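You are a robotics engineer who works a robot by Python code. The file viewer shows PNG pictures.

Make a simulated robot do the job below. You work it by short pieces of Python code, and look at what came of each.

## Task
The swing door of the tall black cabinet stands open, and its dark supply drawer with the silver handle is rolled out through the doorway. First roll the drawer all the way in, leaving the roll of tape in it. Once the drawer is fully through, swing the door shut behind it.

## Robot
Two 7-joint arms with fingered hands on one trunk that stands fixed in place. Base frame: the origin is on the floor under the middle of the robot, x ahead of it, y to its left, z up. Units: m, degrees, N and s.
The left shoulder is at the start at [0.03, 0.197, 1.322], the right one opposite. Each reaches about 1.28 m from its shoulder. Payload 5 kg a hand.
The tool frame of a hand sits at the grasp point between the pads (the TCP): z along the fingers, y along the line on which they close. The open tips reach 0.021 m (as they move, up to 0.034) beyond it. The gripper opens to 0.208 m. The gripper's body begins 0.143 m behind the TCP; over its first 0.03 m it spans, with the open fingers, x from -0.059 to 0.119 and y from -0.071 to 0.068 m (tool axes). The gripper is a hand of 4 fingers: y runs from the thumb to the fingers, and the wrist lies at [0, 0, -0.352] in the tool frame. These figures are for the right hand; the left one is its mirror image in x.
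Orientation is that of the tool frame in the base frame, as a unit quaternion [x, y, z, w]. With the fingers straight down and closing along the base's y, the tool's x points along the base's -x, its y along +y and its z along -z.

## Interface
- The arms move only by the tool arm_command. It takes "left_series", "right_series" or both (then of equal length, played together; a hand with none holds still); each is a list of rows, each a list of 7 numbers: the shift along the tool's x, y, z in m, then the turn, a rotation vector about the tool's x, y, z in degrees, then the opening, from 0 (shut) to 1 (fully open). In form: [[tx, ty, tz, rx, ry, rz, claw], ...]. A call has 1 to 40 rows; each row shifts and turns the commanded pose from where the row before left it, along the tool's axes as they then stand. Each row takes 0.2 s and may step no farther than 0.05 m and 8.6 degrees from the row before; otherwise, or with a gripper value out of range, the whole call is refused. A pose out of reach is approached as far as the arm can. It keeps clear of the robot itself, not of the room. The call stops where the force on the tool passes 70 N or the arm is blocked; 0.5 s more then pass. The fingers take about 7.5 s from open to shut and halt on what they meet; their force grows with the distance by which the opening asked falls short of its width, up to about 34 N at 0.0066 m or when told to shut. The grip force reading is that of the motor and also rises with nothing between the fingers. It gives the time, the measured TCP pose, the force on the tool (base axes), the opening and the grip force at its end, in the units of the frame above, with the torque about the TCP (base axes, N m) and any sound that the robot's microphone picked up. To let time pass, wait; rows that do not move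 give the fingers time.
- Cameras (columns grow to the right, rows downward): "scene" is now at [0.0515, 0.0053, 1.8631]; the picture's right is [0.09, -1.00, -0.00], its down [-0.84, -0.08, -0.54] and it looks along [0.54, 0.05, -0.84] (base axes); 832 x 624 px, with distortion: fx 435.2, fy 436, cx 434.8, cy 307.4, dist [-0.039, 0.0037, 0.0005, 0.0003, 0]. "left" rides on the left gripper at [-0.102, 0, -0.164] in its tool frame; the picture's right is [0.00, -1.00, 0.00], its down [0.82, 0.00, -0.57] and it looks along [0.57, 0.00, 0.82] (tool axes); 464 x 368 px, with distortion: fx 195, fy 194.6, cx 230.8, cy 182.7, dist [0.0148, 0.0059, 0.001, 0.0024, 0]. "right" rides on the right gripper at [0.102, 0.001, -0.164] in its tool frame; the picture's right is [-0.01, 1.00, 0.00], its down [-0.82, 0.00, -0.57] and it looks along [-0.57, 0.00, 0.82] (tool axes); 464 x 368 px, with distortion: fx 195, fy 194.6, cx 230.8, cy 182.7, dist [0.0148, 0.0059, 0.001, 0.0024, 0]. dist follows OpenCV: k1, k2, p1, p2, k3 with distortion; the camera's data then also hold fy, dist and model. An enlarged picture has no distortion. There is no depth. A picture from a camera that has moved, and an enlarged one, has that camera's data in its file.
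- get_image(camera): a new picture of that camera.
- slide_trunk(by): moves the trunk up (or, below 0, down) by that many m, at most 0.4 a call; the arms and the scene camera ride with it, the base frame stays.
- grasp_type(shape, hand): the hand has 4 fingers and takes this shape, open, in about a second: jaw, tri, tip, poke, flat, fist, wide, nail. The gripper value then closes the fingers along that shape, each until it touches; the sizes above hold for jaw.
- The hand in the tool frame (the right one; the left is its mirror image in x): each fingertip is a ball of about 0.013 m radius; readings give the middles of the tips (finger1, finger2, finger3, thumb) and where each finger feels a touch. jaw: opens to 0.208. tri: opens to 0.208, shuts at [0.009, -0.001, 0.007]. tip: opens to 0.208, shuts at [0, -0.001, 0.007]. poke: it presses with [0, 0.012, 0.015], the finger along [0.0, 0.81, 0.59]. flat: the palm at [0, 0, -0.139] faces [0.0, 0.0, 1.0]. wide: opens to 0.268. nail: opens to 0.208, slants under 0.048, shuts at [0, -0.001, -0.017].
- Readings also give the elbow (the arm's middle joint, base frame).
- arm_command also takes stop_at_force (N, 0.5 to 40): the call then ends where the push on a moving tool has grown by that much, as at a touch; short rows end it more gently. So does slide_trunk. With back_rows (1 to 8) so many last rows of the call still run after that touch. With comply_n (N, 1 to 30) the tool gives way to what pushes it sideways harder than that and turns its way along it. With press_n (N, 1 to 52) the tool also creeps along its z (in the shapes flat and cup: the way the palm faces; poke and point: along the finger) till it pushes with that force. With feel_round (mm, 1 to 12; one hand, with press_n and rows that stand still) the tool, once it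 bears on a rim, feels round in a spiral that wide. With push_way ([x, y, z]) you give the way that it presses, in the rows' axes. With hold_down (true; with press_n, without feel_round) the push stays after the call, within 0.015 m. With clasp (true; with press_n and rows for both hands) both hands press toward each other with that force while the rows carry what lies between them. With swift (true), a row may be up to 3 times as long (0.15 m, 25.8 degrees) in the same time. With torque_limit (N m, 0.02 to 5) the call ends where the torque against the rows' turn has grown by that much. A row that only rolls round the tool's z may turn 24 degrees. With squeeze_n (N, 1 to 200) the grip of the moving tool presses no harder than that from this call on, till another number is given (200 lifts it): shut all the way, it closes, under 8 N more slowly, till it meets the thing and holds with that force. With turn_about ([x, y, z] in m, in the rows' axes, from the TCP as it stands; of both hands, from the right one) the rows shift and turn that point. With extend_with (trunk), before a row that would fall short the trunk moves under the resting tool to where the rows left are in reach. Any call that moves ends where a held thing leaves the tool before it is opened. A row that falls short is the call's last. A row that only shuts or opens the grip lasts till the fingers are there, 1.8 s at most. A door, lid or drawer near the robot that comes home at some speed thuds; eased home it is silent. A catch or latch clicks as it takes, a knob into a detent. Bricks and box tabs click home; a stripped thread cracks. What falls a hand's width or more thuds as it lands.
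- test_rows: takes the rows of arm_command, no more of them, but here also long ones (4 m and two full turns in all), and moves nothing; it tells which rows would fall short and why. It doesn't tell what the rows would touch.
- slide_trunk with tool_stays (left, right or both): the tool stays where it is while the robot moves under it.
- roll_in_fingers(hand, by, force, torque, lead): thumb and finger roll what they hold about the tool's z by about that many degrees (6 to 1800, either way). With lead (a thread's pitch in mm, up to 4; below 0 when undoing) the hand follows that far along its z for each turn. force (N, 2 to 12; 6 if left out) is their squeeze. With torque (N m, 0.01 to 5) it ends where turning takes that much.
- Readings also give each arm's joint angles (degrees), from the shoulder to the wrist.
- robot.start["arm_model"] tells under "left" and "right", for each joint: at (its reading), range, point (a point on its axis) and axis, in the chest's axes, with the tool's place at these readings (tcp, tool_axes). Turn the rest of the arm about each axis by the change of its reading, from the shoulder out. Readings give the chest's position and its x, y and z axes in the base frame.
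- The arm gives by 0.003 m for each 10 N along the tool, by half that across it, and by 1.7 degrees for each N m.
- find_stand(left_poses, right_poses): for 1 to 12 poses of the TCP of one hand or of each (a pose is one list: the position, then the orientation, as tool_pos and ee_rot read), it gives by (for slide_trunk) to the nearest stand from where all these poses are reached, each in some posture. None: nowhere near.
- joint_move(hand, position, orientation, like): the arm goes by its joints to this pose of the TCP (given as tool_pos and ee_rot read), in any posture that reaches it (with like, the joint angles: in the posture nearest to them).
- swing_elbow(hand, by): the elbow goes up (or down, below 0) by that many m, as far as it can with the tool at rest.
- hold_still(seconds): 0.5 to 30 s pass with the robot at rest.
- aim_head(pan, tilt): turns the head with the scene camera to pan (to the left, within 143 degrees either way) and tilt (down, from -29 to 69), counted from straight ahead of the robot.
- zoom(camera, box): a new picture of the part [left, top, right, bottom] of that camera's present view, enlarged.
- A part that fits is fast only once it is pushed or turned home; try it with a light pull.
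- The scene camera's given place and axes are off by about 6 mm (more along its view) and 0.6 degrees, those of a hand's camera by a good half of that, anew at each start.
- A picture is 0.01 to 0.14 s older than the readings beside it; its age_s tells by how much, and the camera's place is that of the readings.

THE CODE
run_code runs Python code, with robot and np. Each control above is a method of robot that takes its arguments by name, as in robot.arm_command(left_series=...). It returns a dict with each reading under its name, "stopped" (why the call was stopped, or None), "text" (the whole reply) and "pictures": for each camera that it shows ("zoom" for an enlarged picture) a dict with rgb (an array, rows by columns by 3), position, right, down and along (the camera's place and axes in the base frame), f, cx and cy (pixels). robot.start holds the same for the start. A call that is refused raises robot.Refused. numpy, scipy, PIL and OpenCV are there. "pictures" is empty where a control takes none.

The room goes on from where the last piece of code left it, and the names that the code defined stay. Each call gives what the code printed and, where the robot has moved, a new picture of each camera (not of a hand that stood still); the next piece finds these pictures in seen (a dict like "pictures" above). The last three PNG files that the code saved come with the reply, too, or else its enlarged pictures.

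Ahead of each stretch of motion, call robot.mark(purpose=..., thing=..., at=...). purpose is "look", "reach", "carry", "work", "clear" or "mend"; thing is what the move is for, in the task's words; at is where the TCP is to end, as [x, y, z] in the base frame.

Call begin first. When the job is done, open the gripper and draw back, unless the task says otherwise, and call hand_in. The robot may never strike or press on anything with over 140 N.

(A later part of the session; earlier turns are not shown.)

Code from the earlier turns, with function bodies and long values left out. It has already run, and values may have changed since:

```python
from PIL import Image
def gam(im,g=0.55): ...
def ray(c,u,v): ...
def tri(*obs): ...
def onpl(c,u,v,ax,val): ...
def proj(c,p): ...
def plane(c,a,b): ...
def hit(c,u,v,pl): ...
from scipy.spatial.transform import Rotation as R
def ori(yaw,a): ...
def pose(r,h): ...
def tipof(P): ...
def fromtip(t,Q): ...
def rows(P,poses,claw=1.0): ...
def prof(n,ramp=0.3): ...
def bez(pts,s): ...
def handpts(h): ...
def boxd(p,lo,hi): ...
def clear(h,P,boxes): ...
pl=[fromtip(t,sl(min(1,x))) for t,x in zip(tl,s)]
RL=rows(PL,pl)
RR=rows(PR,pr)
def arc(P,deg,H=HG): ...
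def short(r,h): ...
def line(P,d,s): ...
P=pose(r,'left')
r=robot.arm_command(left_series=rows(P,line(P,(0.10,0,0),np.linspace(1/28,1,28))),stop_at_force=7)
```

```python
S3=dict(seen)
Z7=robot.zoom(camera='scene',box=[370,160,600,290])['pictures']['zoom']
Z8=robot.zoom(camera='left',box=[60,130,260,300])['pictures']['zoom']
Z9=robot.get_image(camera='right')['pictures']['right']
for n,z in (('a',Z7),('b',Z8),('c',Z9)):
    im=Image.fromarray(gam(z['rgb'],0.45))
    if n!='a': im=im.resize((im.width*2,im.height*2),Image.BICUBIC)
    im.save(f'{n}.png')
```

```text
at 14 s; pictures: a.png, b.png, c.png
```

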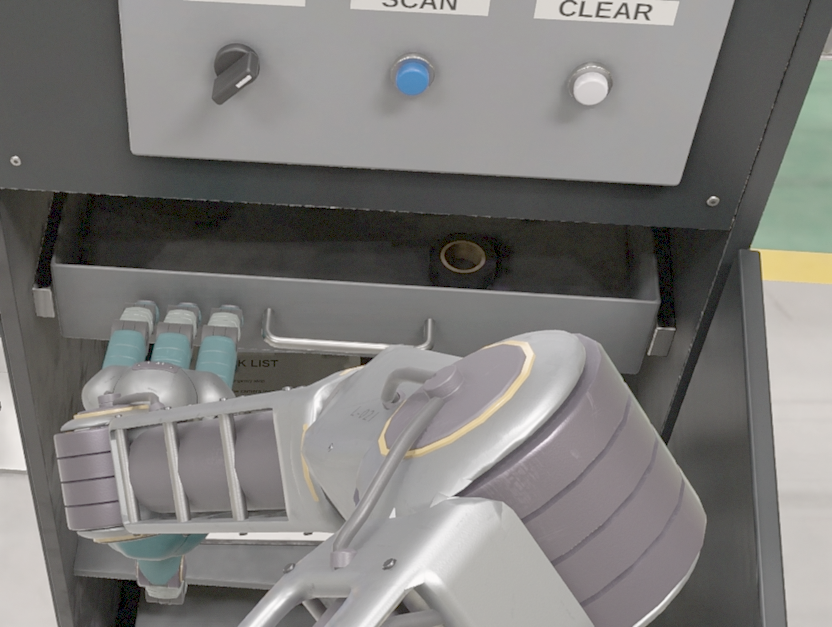

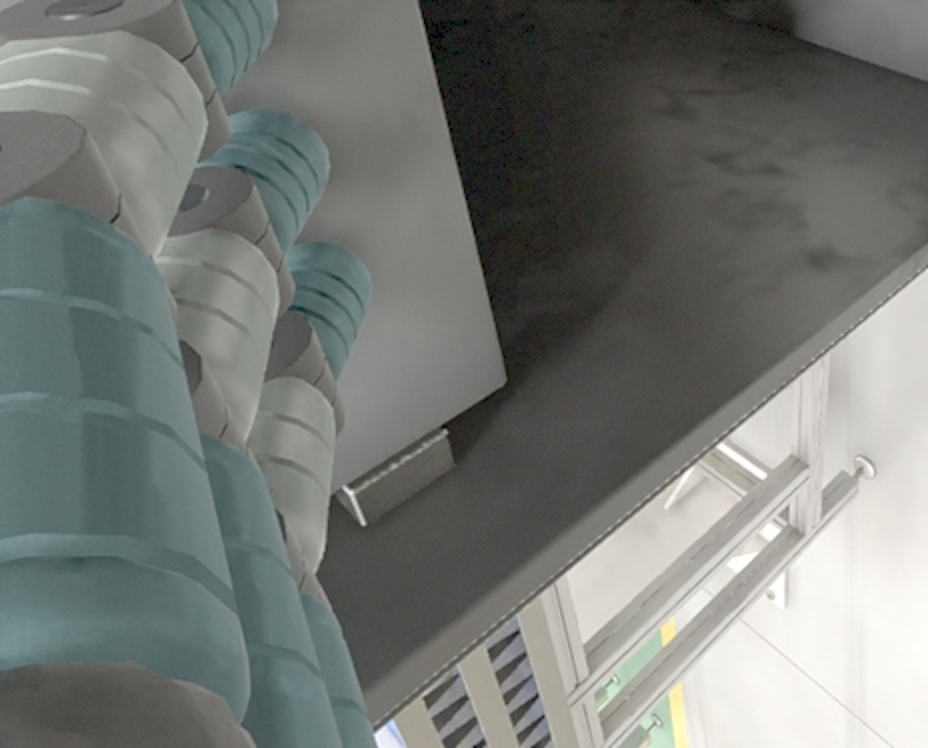

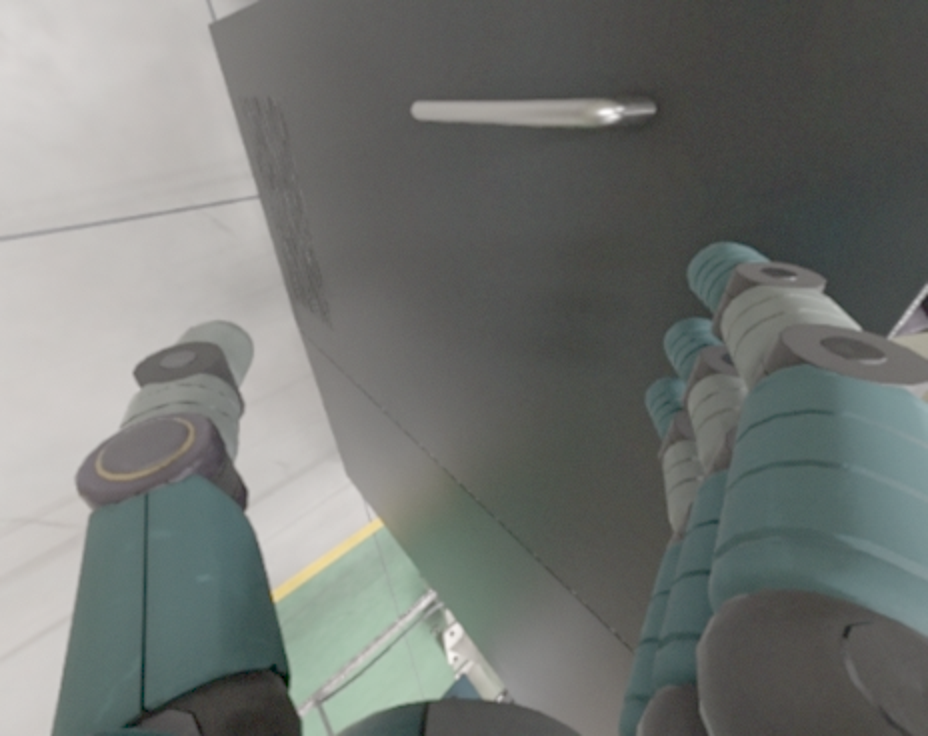

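```python
print('table legs',onpl(S3['scene'],222,275,2,0),onpl(S3['scene'],347,285,2,0),'table front',onpl(S3['scene'],325,190,2,0.8),onpl(S3['scene'],135,180,2,0.8))
P=pose(r,'left');PRn=pose(r,'right')
tl=bez([tipof(P),(0.84,0.14,0.86),(0.82,0.25,0.90),(0.82,0.54,0.98)],prof(16))
pl=[fromtip(t,P[1]) for t in tl]
bx={'wall':((.94,.265,.1),(1.5,.295,2)),'panel':((.9,-.3,1.035),(1.4,.29,2))}
cl=[clear('left',a,bx) for a in pl];print({k:min(c[k] for c in cl) for k in bx})
t=robot.test_rows(left_series=rows(P,pl+[pl[-1]]*12),right_series=rows(PRn,[PRn]*16+[arc(PRn,d) for d in np.linspace(93/12,93,12)]))
print(t['text'])
if t['text'].startswith('every row'):
    robot.mark(purpose='clear',thing='supply drawer',at=[float(x) for x in pl[-1][0]])
    r=robot.arm_command(left_series=rows(P,pl))
    print(r['text'])
```

```text
table legs [1.3451 1.2882 0.    ] [1.3411 0.596  0.    ] table front [1.1878 0.5044 0.8   ] [1.1859 1.2258 0.8   ]
{'wall': 0.064, 'panel': 0.092}
every row is in reach
left fingertips at the last pose, as now bent (base frame): [[0.82, 0.503, 0.98], [0.82, 0.54, 0.98], [0.82, 0.577, 0.979], [0.638, 0.54, 0.829]]
right fingertips at the last pose, as now bent (base frame): [[0.926, 0.114, 0.954], [0.923, 0.077, 0.954], [0.919, 0.041, 0.954], [0.741, 0.094, 0.805]]
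t: 17.6
left_tool_pos: [0.7252, 0.5406, 0.9128]
left_ee_rot: [0.664, 0.665, 0.242, 0.243]
left_wrist_force: [1.1, 0.0, -0.3]
left_wrist_torque: [0.0, 0.02, 0.02]
left_grip_width: 0.2078
left_finger_force: 0.0
left_shape: jaw
left_fingertips: [[-0.0372, 0.1164, 0.0081], [0.0002, 0.1172, 0.0076], [0.0373, 0.1164, 0.0086], [-0.0003, -0.1197, 0.006]]
left_joint angles: [-13.3, 82.9, -83.3, 110.9, -49.6, -73.3, 65.4]
left_elbow: [0.5017, 0.1506, 1.3938]
right_tool_pos: [0.5677, -0.4289, 0.8873]
right_ee_rot: [0.018, 0.94, 0.342, 0.005]
right_wrist_force: [-0.5, 0.2, 0.2]
right_wrist_torque: [-0.01, -0.02, -0.01]
right_grip_width: 0.2079
right_finger_force: 0.0
right_shape: jaw
right_fingertips: [[0.037, 0.1153, 0.0089], [-0.0002, 0.116, 0.0086], [-0.0378, 0.1165, 0.009], [0.0, -0.1195, 0.0063]]
right_joint angles: [55.7, 48.4, 19.4, 89.6, 1.8, 55.8, -130.2]
right_elbow: [0.2593, -0.5831, 1.4815]
left joints allow a turn about the tool's z of: [260.0, -350.0]
trunk travel left (down, up): [-0.175, 0.315]
chest position: [0.0064, -0.0007, 1.3198]
chest axes: [[1.0, 0.0001, -0.0039], [-0.0001, 1.0, 0.001], [0.0039, -0.001, 1.0]]
head pan, tilt: [5.4, 57.0]
at 18 s; pictures: scene, left
```

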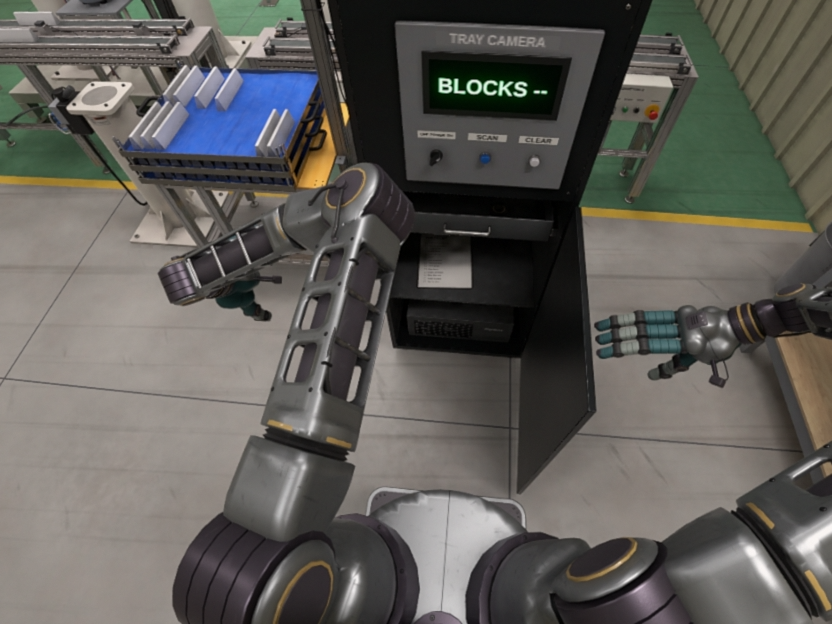

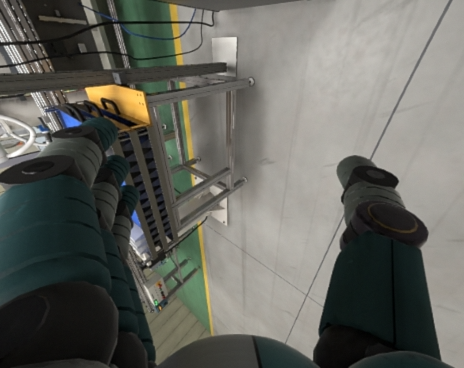

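```python
S4=dict(seen)
Z10=robot.zoom(camera='scene',box=[370,160,600,290])['pictures']['zoom']
Image.fromarray(gam(Z10['rgb'],0.45)).save('a.png')
print('before',onpl(Z7,659,302,2,0.891))
print(proj(Z10,onpl(Z7,659,302,2,0.891)))
AM=robot.start['arm_model']
def fk(h,q,rd):
    m=AM[h];Rm=np.eye(3);t=np.zeros(3);pts=[]
    for i in range(7):
        p=np.array(m['point'][i]);a=np.array(m['axis'][i]);Ri=R.from_rotvec(a*np.radians(q[i]-m['at'][i])).as_matrix()
        pts.append(Rm@p+t);t=Rm@(p-Ri@p)+t;Rm=Rm@Ri
    pts.append(Rm@np.array(m['tcp'])+t)
    C=np.array(rd['chest axes']).T
    return np.array(pts)@C.T+np.array(rd['chest position']),C@Rm@np.array(m['tool_axes']).T
print(fk('left',r['left_joint angles'],r)[0].round(3))
# predict the right arm along the door's arc (least joint change)
def ik(h,q,P,rd):
    q=np.array(q,float)
    for _ in range(6):
        def e(q):
            p,M=fk(h,q,rd);return np.r_[P[0]-p[-1],(P[1]*R.from_matrix(M).inv()).as_rotvec()]
        e0=e(q);J=np.array([(e0-e(q+np.eye(7)[i]*.01))/.01 for i in range(7)]).T
        q+=np.linalg.pinv(J)@e0
    return q
q=r['right_joint angles'];PRn=pose(r,'right');P1=(PRn[0]+np.array([0.001,0.028,0]),PRn[1])
for d in range(0,91,5):
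    q=ik('right',q,arc(P1,d),r)
    if d%15==0:
        p=fk('right',q,r)[0];print(d,q.round(),'elbow',p[3].round(2),'wrist',p[5].round(2))
```

```text
before [ 1.0178 -0.2658  0.891 ]
[660.83958641 301.5472541 ]
[[0.031 0.136 1.154]
 [0.03  0.197 1.322]
 [0.169 0.173 1.35 ]
 [0.503 0.152 1.396]
 [0.529 0.282 1.329]
 [0.493 0.543 1.185]
 [0.539 0.543 1.132]
 [0.722 0.542 0.917]]
0 [  54.   49.   19.   92.    2.   53. -129.] elbow [ 0.27 -0.58  1.49] wrist [ 0.56 -0.63  1.16]
15 [  56.   44.   23.  113.   11.   30. -124.] elbow [ 0.24 -0.58  1.52] wrist [ 0.49 -0.52  1.16]
30 [  58.   46.   32.  127.   22.    4. -119.] elbow [ 0.25 -0.58  1.51] wrist [ 0.45 -0.39  1.16]
45 [  55.   57.   42.  133.   28.  -25. -110.] elbow [ 0.3  -0.58  1.43] wrist [ 0.44 -0.26  1.16]
60 [ 44.  69.  48. 130.  32. -50. -98.] elbow [ 0.38 -0.52  1.35] wrist [ 0.46 -0.13  1.16]
75 [ 31.  78.  51. 118.  37. -64. -89.] elbow [ 0.45 -0.42  1.31] wrist [ 0.52 -0.01  1.16]
90 [ 20.  85.  53.  99.  43. -72. -85.] elbow [ 0.49 -0.32  1.29] wrist [0.61 0.09 1.16]
at 18 s; pictures: a.png
```

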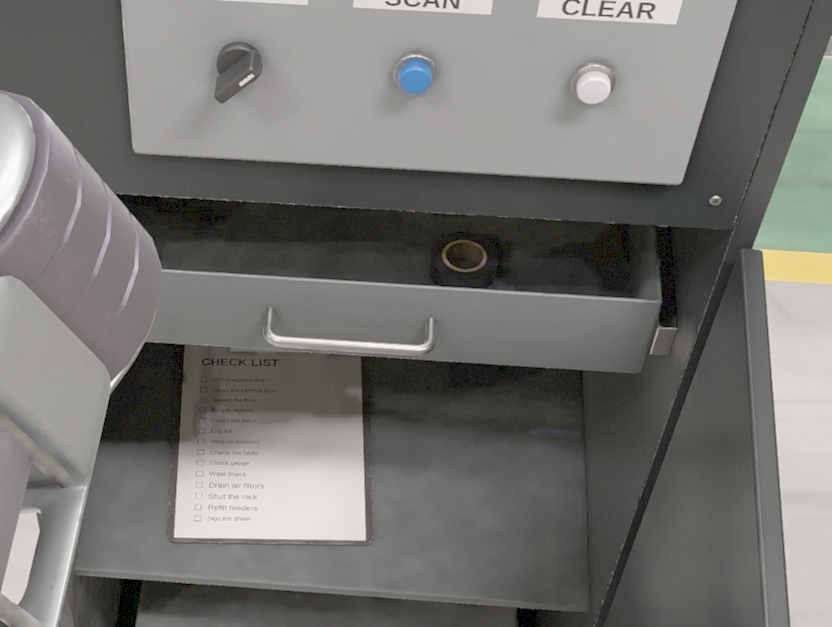

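```python
PR0=pose(r,'right');T0=tipof(PR0);HG=np.array([0.935,-0.295,0])
def dpose(th):
    t=HG+R.from_euler('z',-th,degrees=True).apply(T0-HG)
    return fromtip(t,ori(max(0,88-max(0,th-4.3)),40))
TH=np.linspace(0,100,1001);th1=float(np.interp(0.872,[tipof(dpose(t))[0] for t in TH[100:]],TH[100:]));print(th1)
robot.mark(purpose='work',thing='swing door',at=[float(x) for x in dpose(92)[0]])
r=robot.arm_command(right_series=rows(PR0,[dpose(t) for t in np.linspace(6.5/9,6.5,9)]),stop_at_force=20)
short(r,'right')
if r['stopped'] is None and np.linalg.norm(r['right_wrist_force'])<15:
    r=robot.arm_command(right_series=rows(pose(r,'right'),[dpose(6.5+(th1-6.5)*x) for x in prof(30,0.33)]))
    short(r,'right')
print(r['text'])
```

```text
86.23014930646153
t 19.8 stop None tip [ 0.5688 -0.2905  0.9547] F [0.8, 0.3, 0.0] elbow [0.258, -0.5828, 1.4993] [55.3, 46.7, 20.2, 96.5, 3.1, 49.5, -128.4]
t 26.9 stop None tip [0.8735 0.0623 0.9562] F [0.1, -1.1, 0.3] elbow [0.475, -0.3833, 1.3083] [26.1, 80.8, 51.8, 111.7, 39.3, -69.2, -85.6]
t: 26.9
left_tool_pos: [0.7259, 0.5416, 0.9115]
left_ee_rot: [0.663, 0.665, 0.242, 0.243]
left_wrist_force: [-0.3, -0.2, 1.0]
left_wrist_torque: [0.0, 0.02, 0.0]
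left_grip_width: 0.2078
left_finger_force: 0.1
left_shape: jaw
left_fingertips: [[-0.0372, 0.1164, 0.0081], [0.0002, 0.1172, 0.0076], [0.0373, 0.1164, 0.0086], [-0.0003, -0.1197, 0.006]]
left_joint angles: [-13.4, 83.0, -83.1, 111.1, -49.2, -73.2, 65.1]
left_elbow: [0.5015, 0.1508, 1.397]
right_tool_pos: [0.7794, 0.0519, 0.8878]
right_ee_rot: [0.627, 0.699, 0.253, 0.231]
right_wrist_force: [0.1, -1.1, 0.3]
right_wrist_torque: [0.04, 0.02, 0.01]
right_grip_width: 0.2079
right_finger_force: 0.1
right_shape: jaw
right_fingertips: [[0.0372, 0.1173, 0.0083], [-0.0002, 0.116, 0.0086], [-0.0378, 0.1165, 0.009], [0.0, -0.1195, 0.0063]]
right_joint angles: [26.1, 80.8, 51.8, 111.7, 39.3, -69.2, -85.6]
right_elbow: [0.475, -0.3833, 1.3083]
right joints allow a turn about the tool's z of: [290.0, -170.0]
trunk travel left (down, up): [-0.175, 0.315]
chest position: [0.0059, 0.0016, 1.3225]
chest axes: [[1.0, 0.0, -0.0045], [0.0, 1.0, -0.0008], [0.0045, 0.0008, 1.0]]
head pan, tilt: [5.4, 57.0]
at 27 s; pictures: scene, right
```

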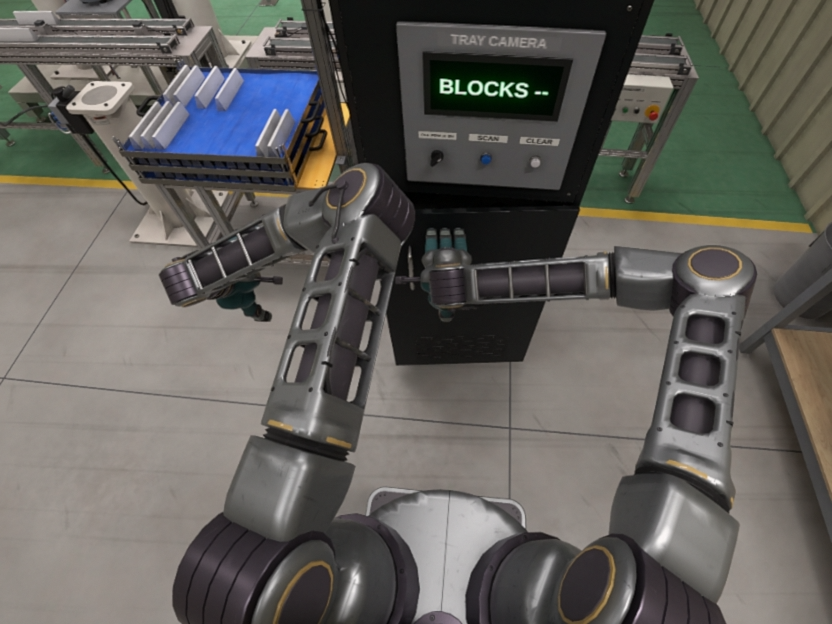

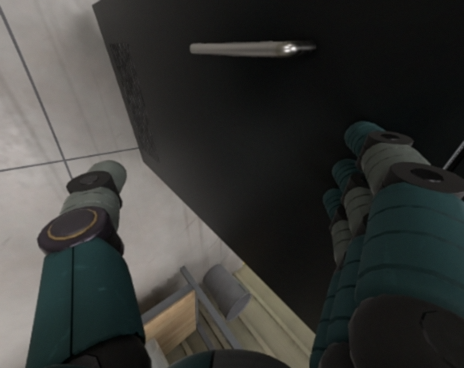

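```python
S5=dict(seen)
Z11=robot.zoom(camera='scene',box=[390,150,600,280])['pictures']['zoom']
Z12=robot.zoom(camera='scene',box=[370,290,560,400])['pictures']['zoom']
Image.fromarray(gam(Z11['rgb'],0.45)).save('a.png');Image.fromarray(gam(Z12['rgb'],0.45)).save('b.png')
print(onpl(S5['scene'],395,365,2,0.1),onpl(S5['scene'],525,361,2,0.1))
```

```text
[0.8609 0.2623 0.1   ] [ 0.9351 -0.3139  0.1   ]
at 27 s; pictures: a.png, b.png
```

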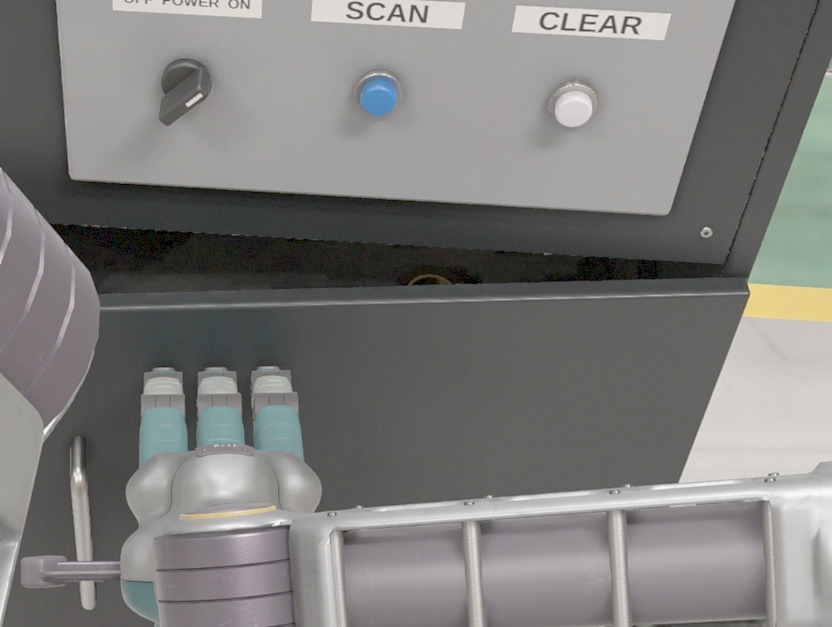

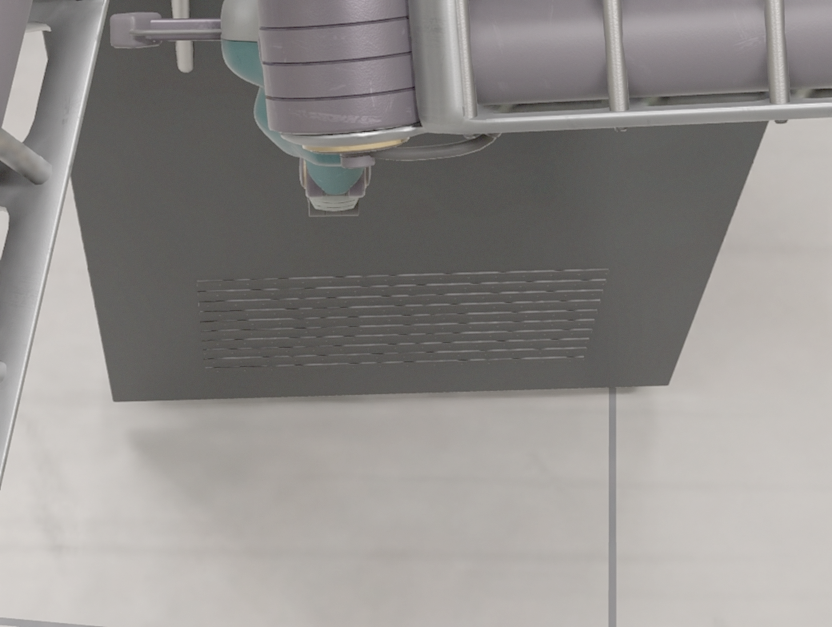

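```python
steps=[0.003,0.0048,0.0048,0.0048,0.0048,0.004,0.0035,0.003,0.002]+[0.0015]*20
ths=th1+np.degrees(np.cumsum(steps)/0.366)
r=robot.arm_command(right_series=rows(pose(r,'right'),[dpose(t) for t in ths]),stop_at_force=10)
short(r,'right')
print(r['text'])
Z13=robot.zoom(camera='scene',box=[390,150,600,280])['pictures']['zoom']
Z14=robot.zoom(camera='scene',box=[370,290,560,400])['pictures']['zoom']
Image.fromarray(gam(Z13['rgb'],0.45)).save('a.png');Image.fromarray(gam(Z14['rgb'],0.45)).save('b.png')
```

```text
t 32.1 stop stopped in row 24 (right hand): the force on the tool changed by as much as was asked; the commanded pose now lies on the row's line, as far along as the tool got tip [0.9217 0.0703 0.9571] F [-5.6, -0.8, -1.0] elbow [0.4891, -0.3405, 1.2957] [21.5, 84.0, 52.8, 102.6, 41.0, -70.9, -83.8]
   right_touch: [[0.0386, 0.1277, 0.0183], [0.0023, 0.1276, 0.019], -, -]
   heard: click
t: 32.1
left_tool_pos: [0.7258, 0.5419, 0.9114]
left_ee_rot: [0.663, 0.665, 0.242, 0.243]
left_wrist_force: [0.0, 0.2, 0.2]
left_wrist_torque: [-0.03, 0.0, 0.0]
left_grip_width: 0.2078
left_finger_force: 0.1
left_shape: jaw
left_fingertips: [[-0.0372, 0.1164, 0.0081], [0.0002, 0.1172, 0.0076], [0.0373, 0.1164, 0.0086], [-0.0003, -0.1197, 0.006]]
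left_joint angles: [-13.4, 83.0, -83.1, 111.1, -49.3, -73.1, 65.1]
left_elbow: [0.5013, 0.1505, 1.3958]
right_tool_pos: [0.8278, 0.0711, 0.8876]
right_ee_rot: [0.665, 0.661, 0.248, 0.244]
right_wrist_force: [-5.6, -0.8, -1.0]
right_wrist_torque: [0.03, -0.27, 0.03]
right_grip_width: 0.2079
right_finger_force: 0.1
right_shape: jaw
right_fingertips: [[0.0369, 0.1161, 0.0087], [-0.0001, 0.1166, 0.0092], [-0.0367, 0.1167, 0.0083], [0.0, -0.1195, 0.0063]]
right_touch: [[0.0386, 0.1277, 0.0183], [0.0023, 0.1276, 0.019], -, -]
right_joint angles: [21.5, 84.0, 52.8, 102.6, 41.0, -70.9, -83.8]
right_elbow: [0.4891, -0.3405, 1.2957]
right joints allow a turn about the tool's z of: [290.0, -140.0]
trunk travel left (down, up): [-0.176, 0.314]
chest position: [0.0057, 0.0018, 1.3224]
chest axes: [[1.0, 0.0, -0.0043], [0.0, 1.0, -0.0009], [0.0043, 0.0009, 1.0]]
head pan, tilt: [5.4, 57.0]
heard: click
stopped in row 24 (right hand): the force on the tool changed by as much as was asked; the commanded pose now lies on the row's line, as far along as the tool got
at 32 s; pictures: scene, right, a.png, b.png
```

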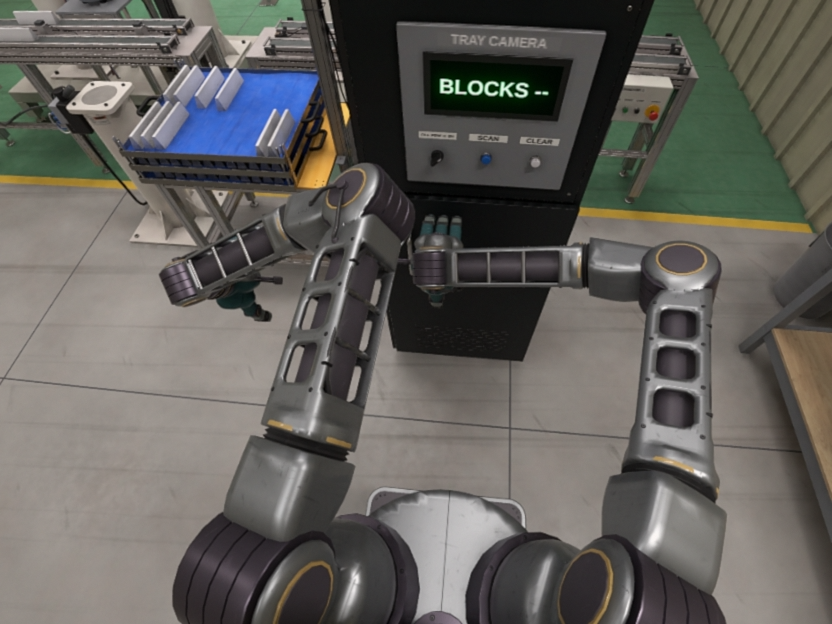

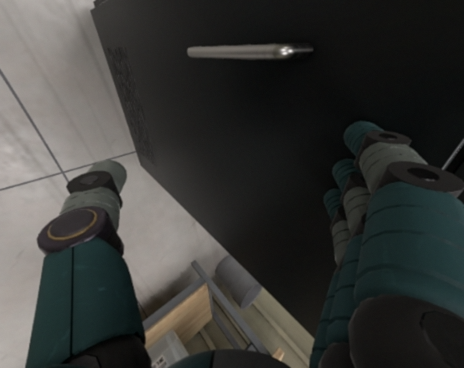

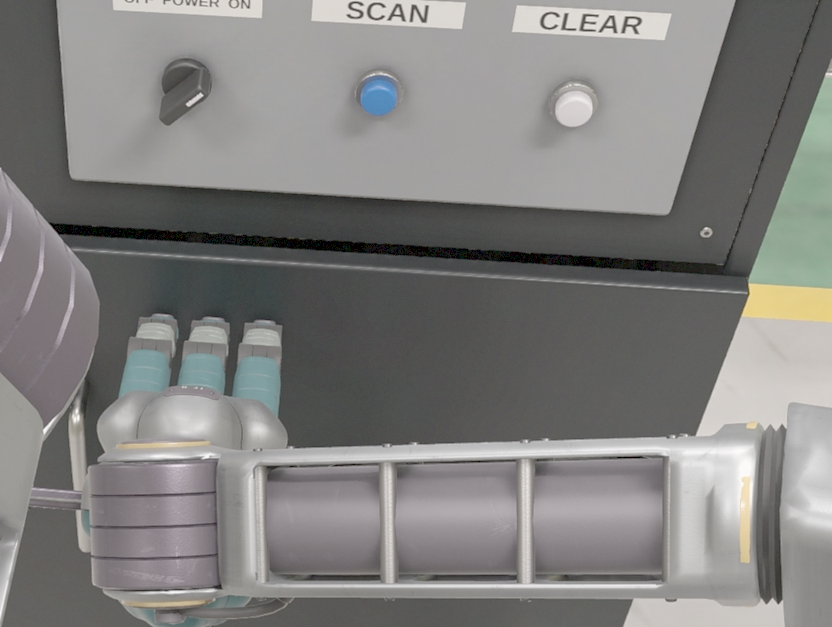

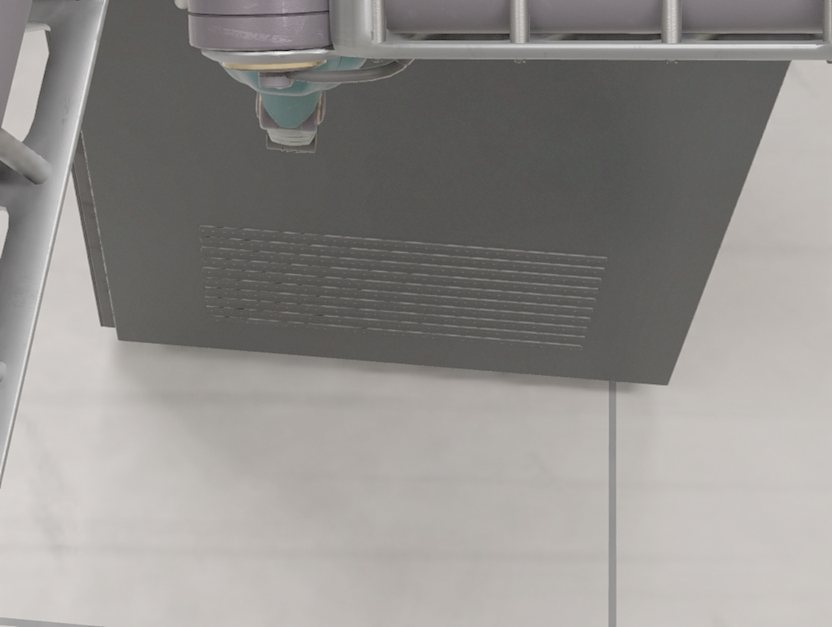

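```python
P=pose(r,'right');pr=line(P,(-0.17,-0.07,0.02),prof(9))
t=robot.test_rows(right_series=rows(P,pr));print(t['text'])
if t['text'].startswith('every row'):
    robot.mark(purpose='clear',thing='swing door',at=[float(x) for x in pr[-1][0]])
    r=robot.arm_command(right_series=rows(P,pr))
    short(r,'right')
import time;time.sleep(2)
Z15=robot.zoom(camera='scene',box=[390,150,600,280])['pictures']['zoom']
Z16=robot.zoom(camera='scene',box=[370,290,560,400])['pictures']['zoom']
Image.fromarray(gam(Z15['rgb'],0.45)).save('a.png');Image.fromarray(gam(Z16['rgb'],0.45)).save('b.png')
print('pressed: top edge',onpl(Z13,75,249,2,1.024),onpl(Z13,747,292,2,1.024),'panel edge',onpl(Z13,55,225,2,1.04),onpl(Z13,724,264,2,1.04))
print('expected now',proj(Z15,onpl(Z13,75,249,2,1.024)),proj(Z16,onpl(Z14,118,340,2,0.1)))
```

```text
every row is in reach
right fingertips at the last pose, as now bent (base frame): [[0.753, 0.038, 0.977], [0.754, 0.001, 0.977], [0.753, -0.036, 0.978], [0.571, 0.002, 0.828]]
t 34.6 stop None tip [7.519e-01 2.000e-04 9.769e-01] F [0.8, -0.2, 0.0] elbow [0.4573, -0.4199, 1.3184] [30.5, 78.1, 51.6, 130.4, 36.9, -83.1, -71.5]
pressed: top edge [0.9372 0.1638 1.024 ] [ 0.9395 -0.2998  1.024 ] panel edge [0.9424 0.1776 1.04  ] [ 0.948  -0.2806  1.04  ]
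expected now [ 74.49007141 249.9647487 ] [117.90620989 340.41694199]
at 35 s; pictures: scene, right, a.png, b.png
```

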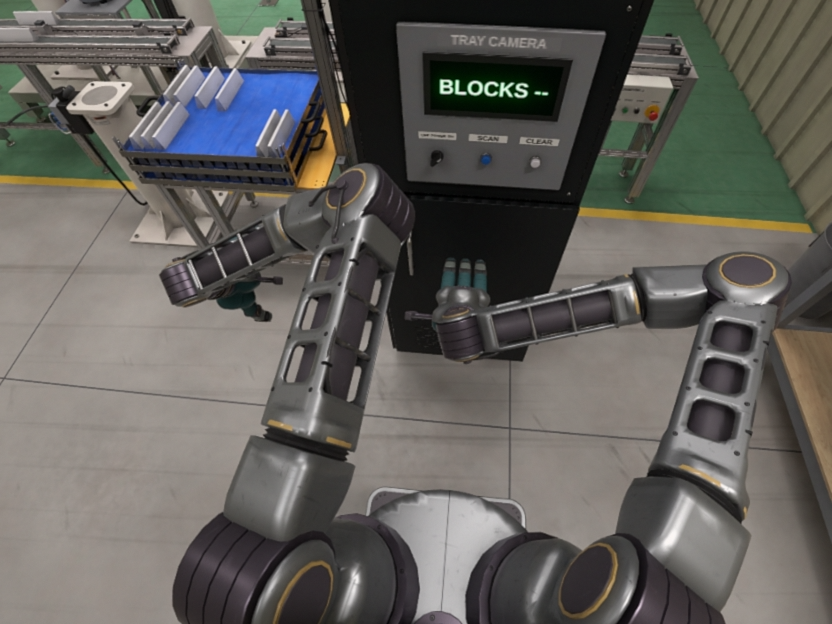

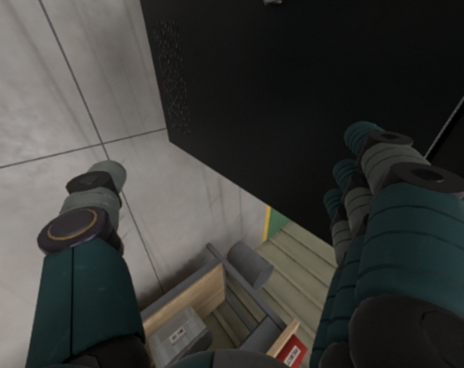

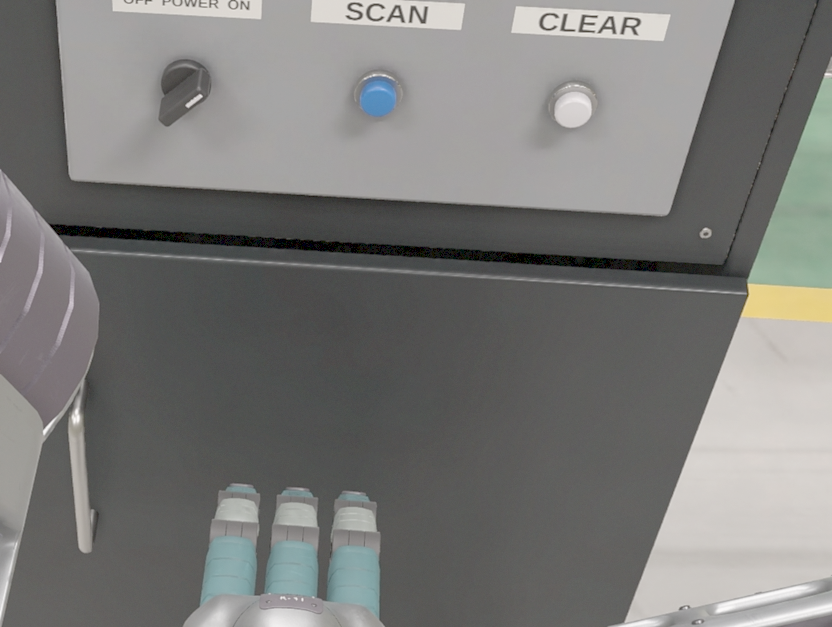

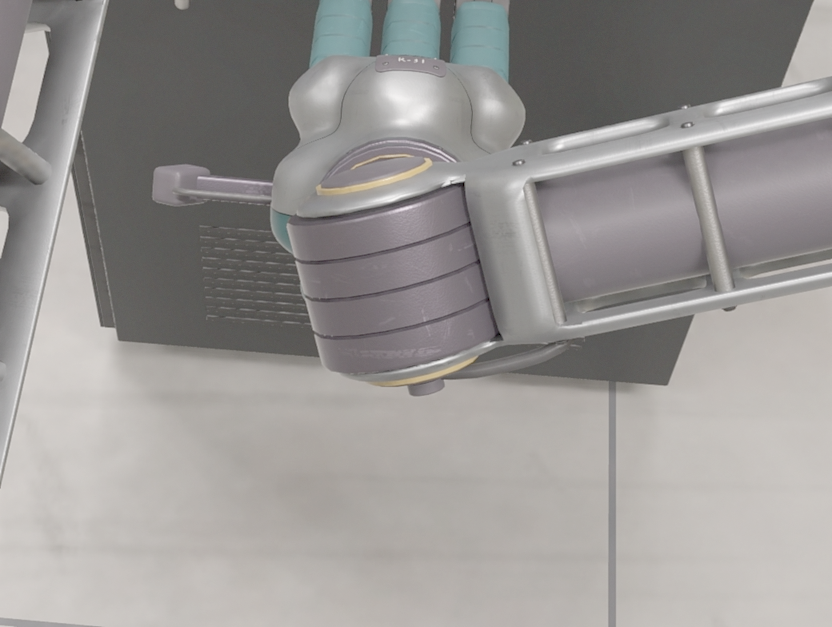

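Request:
hand_in()

```text
Handed in.
```

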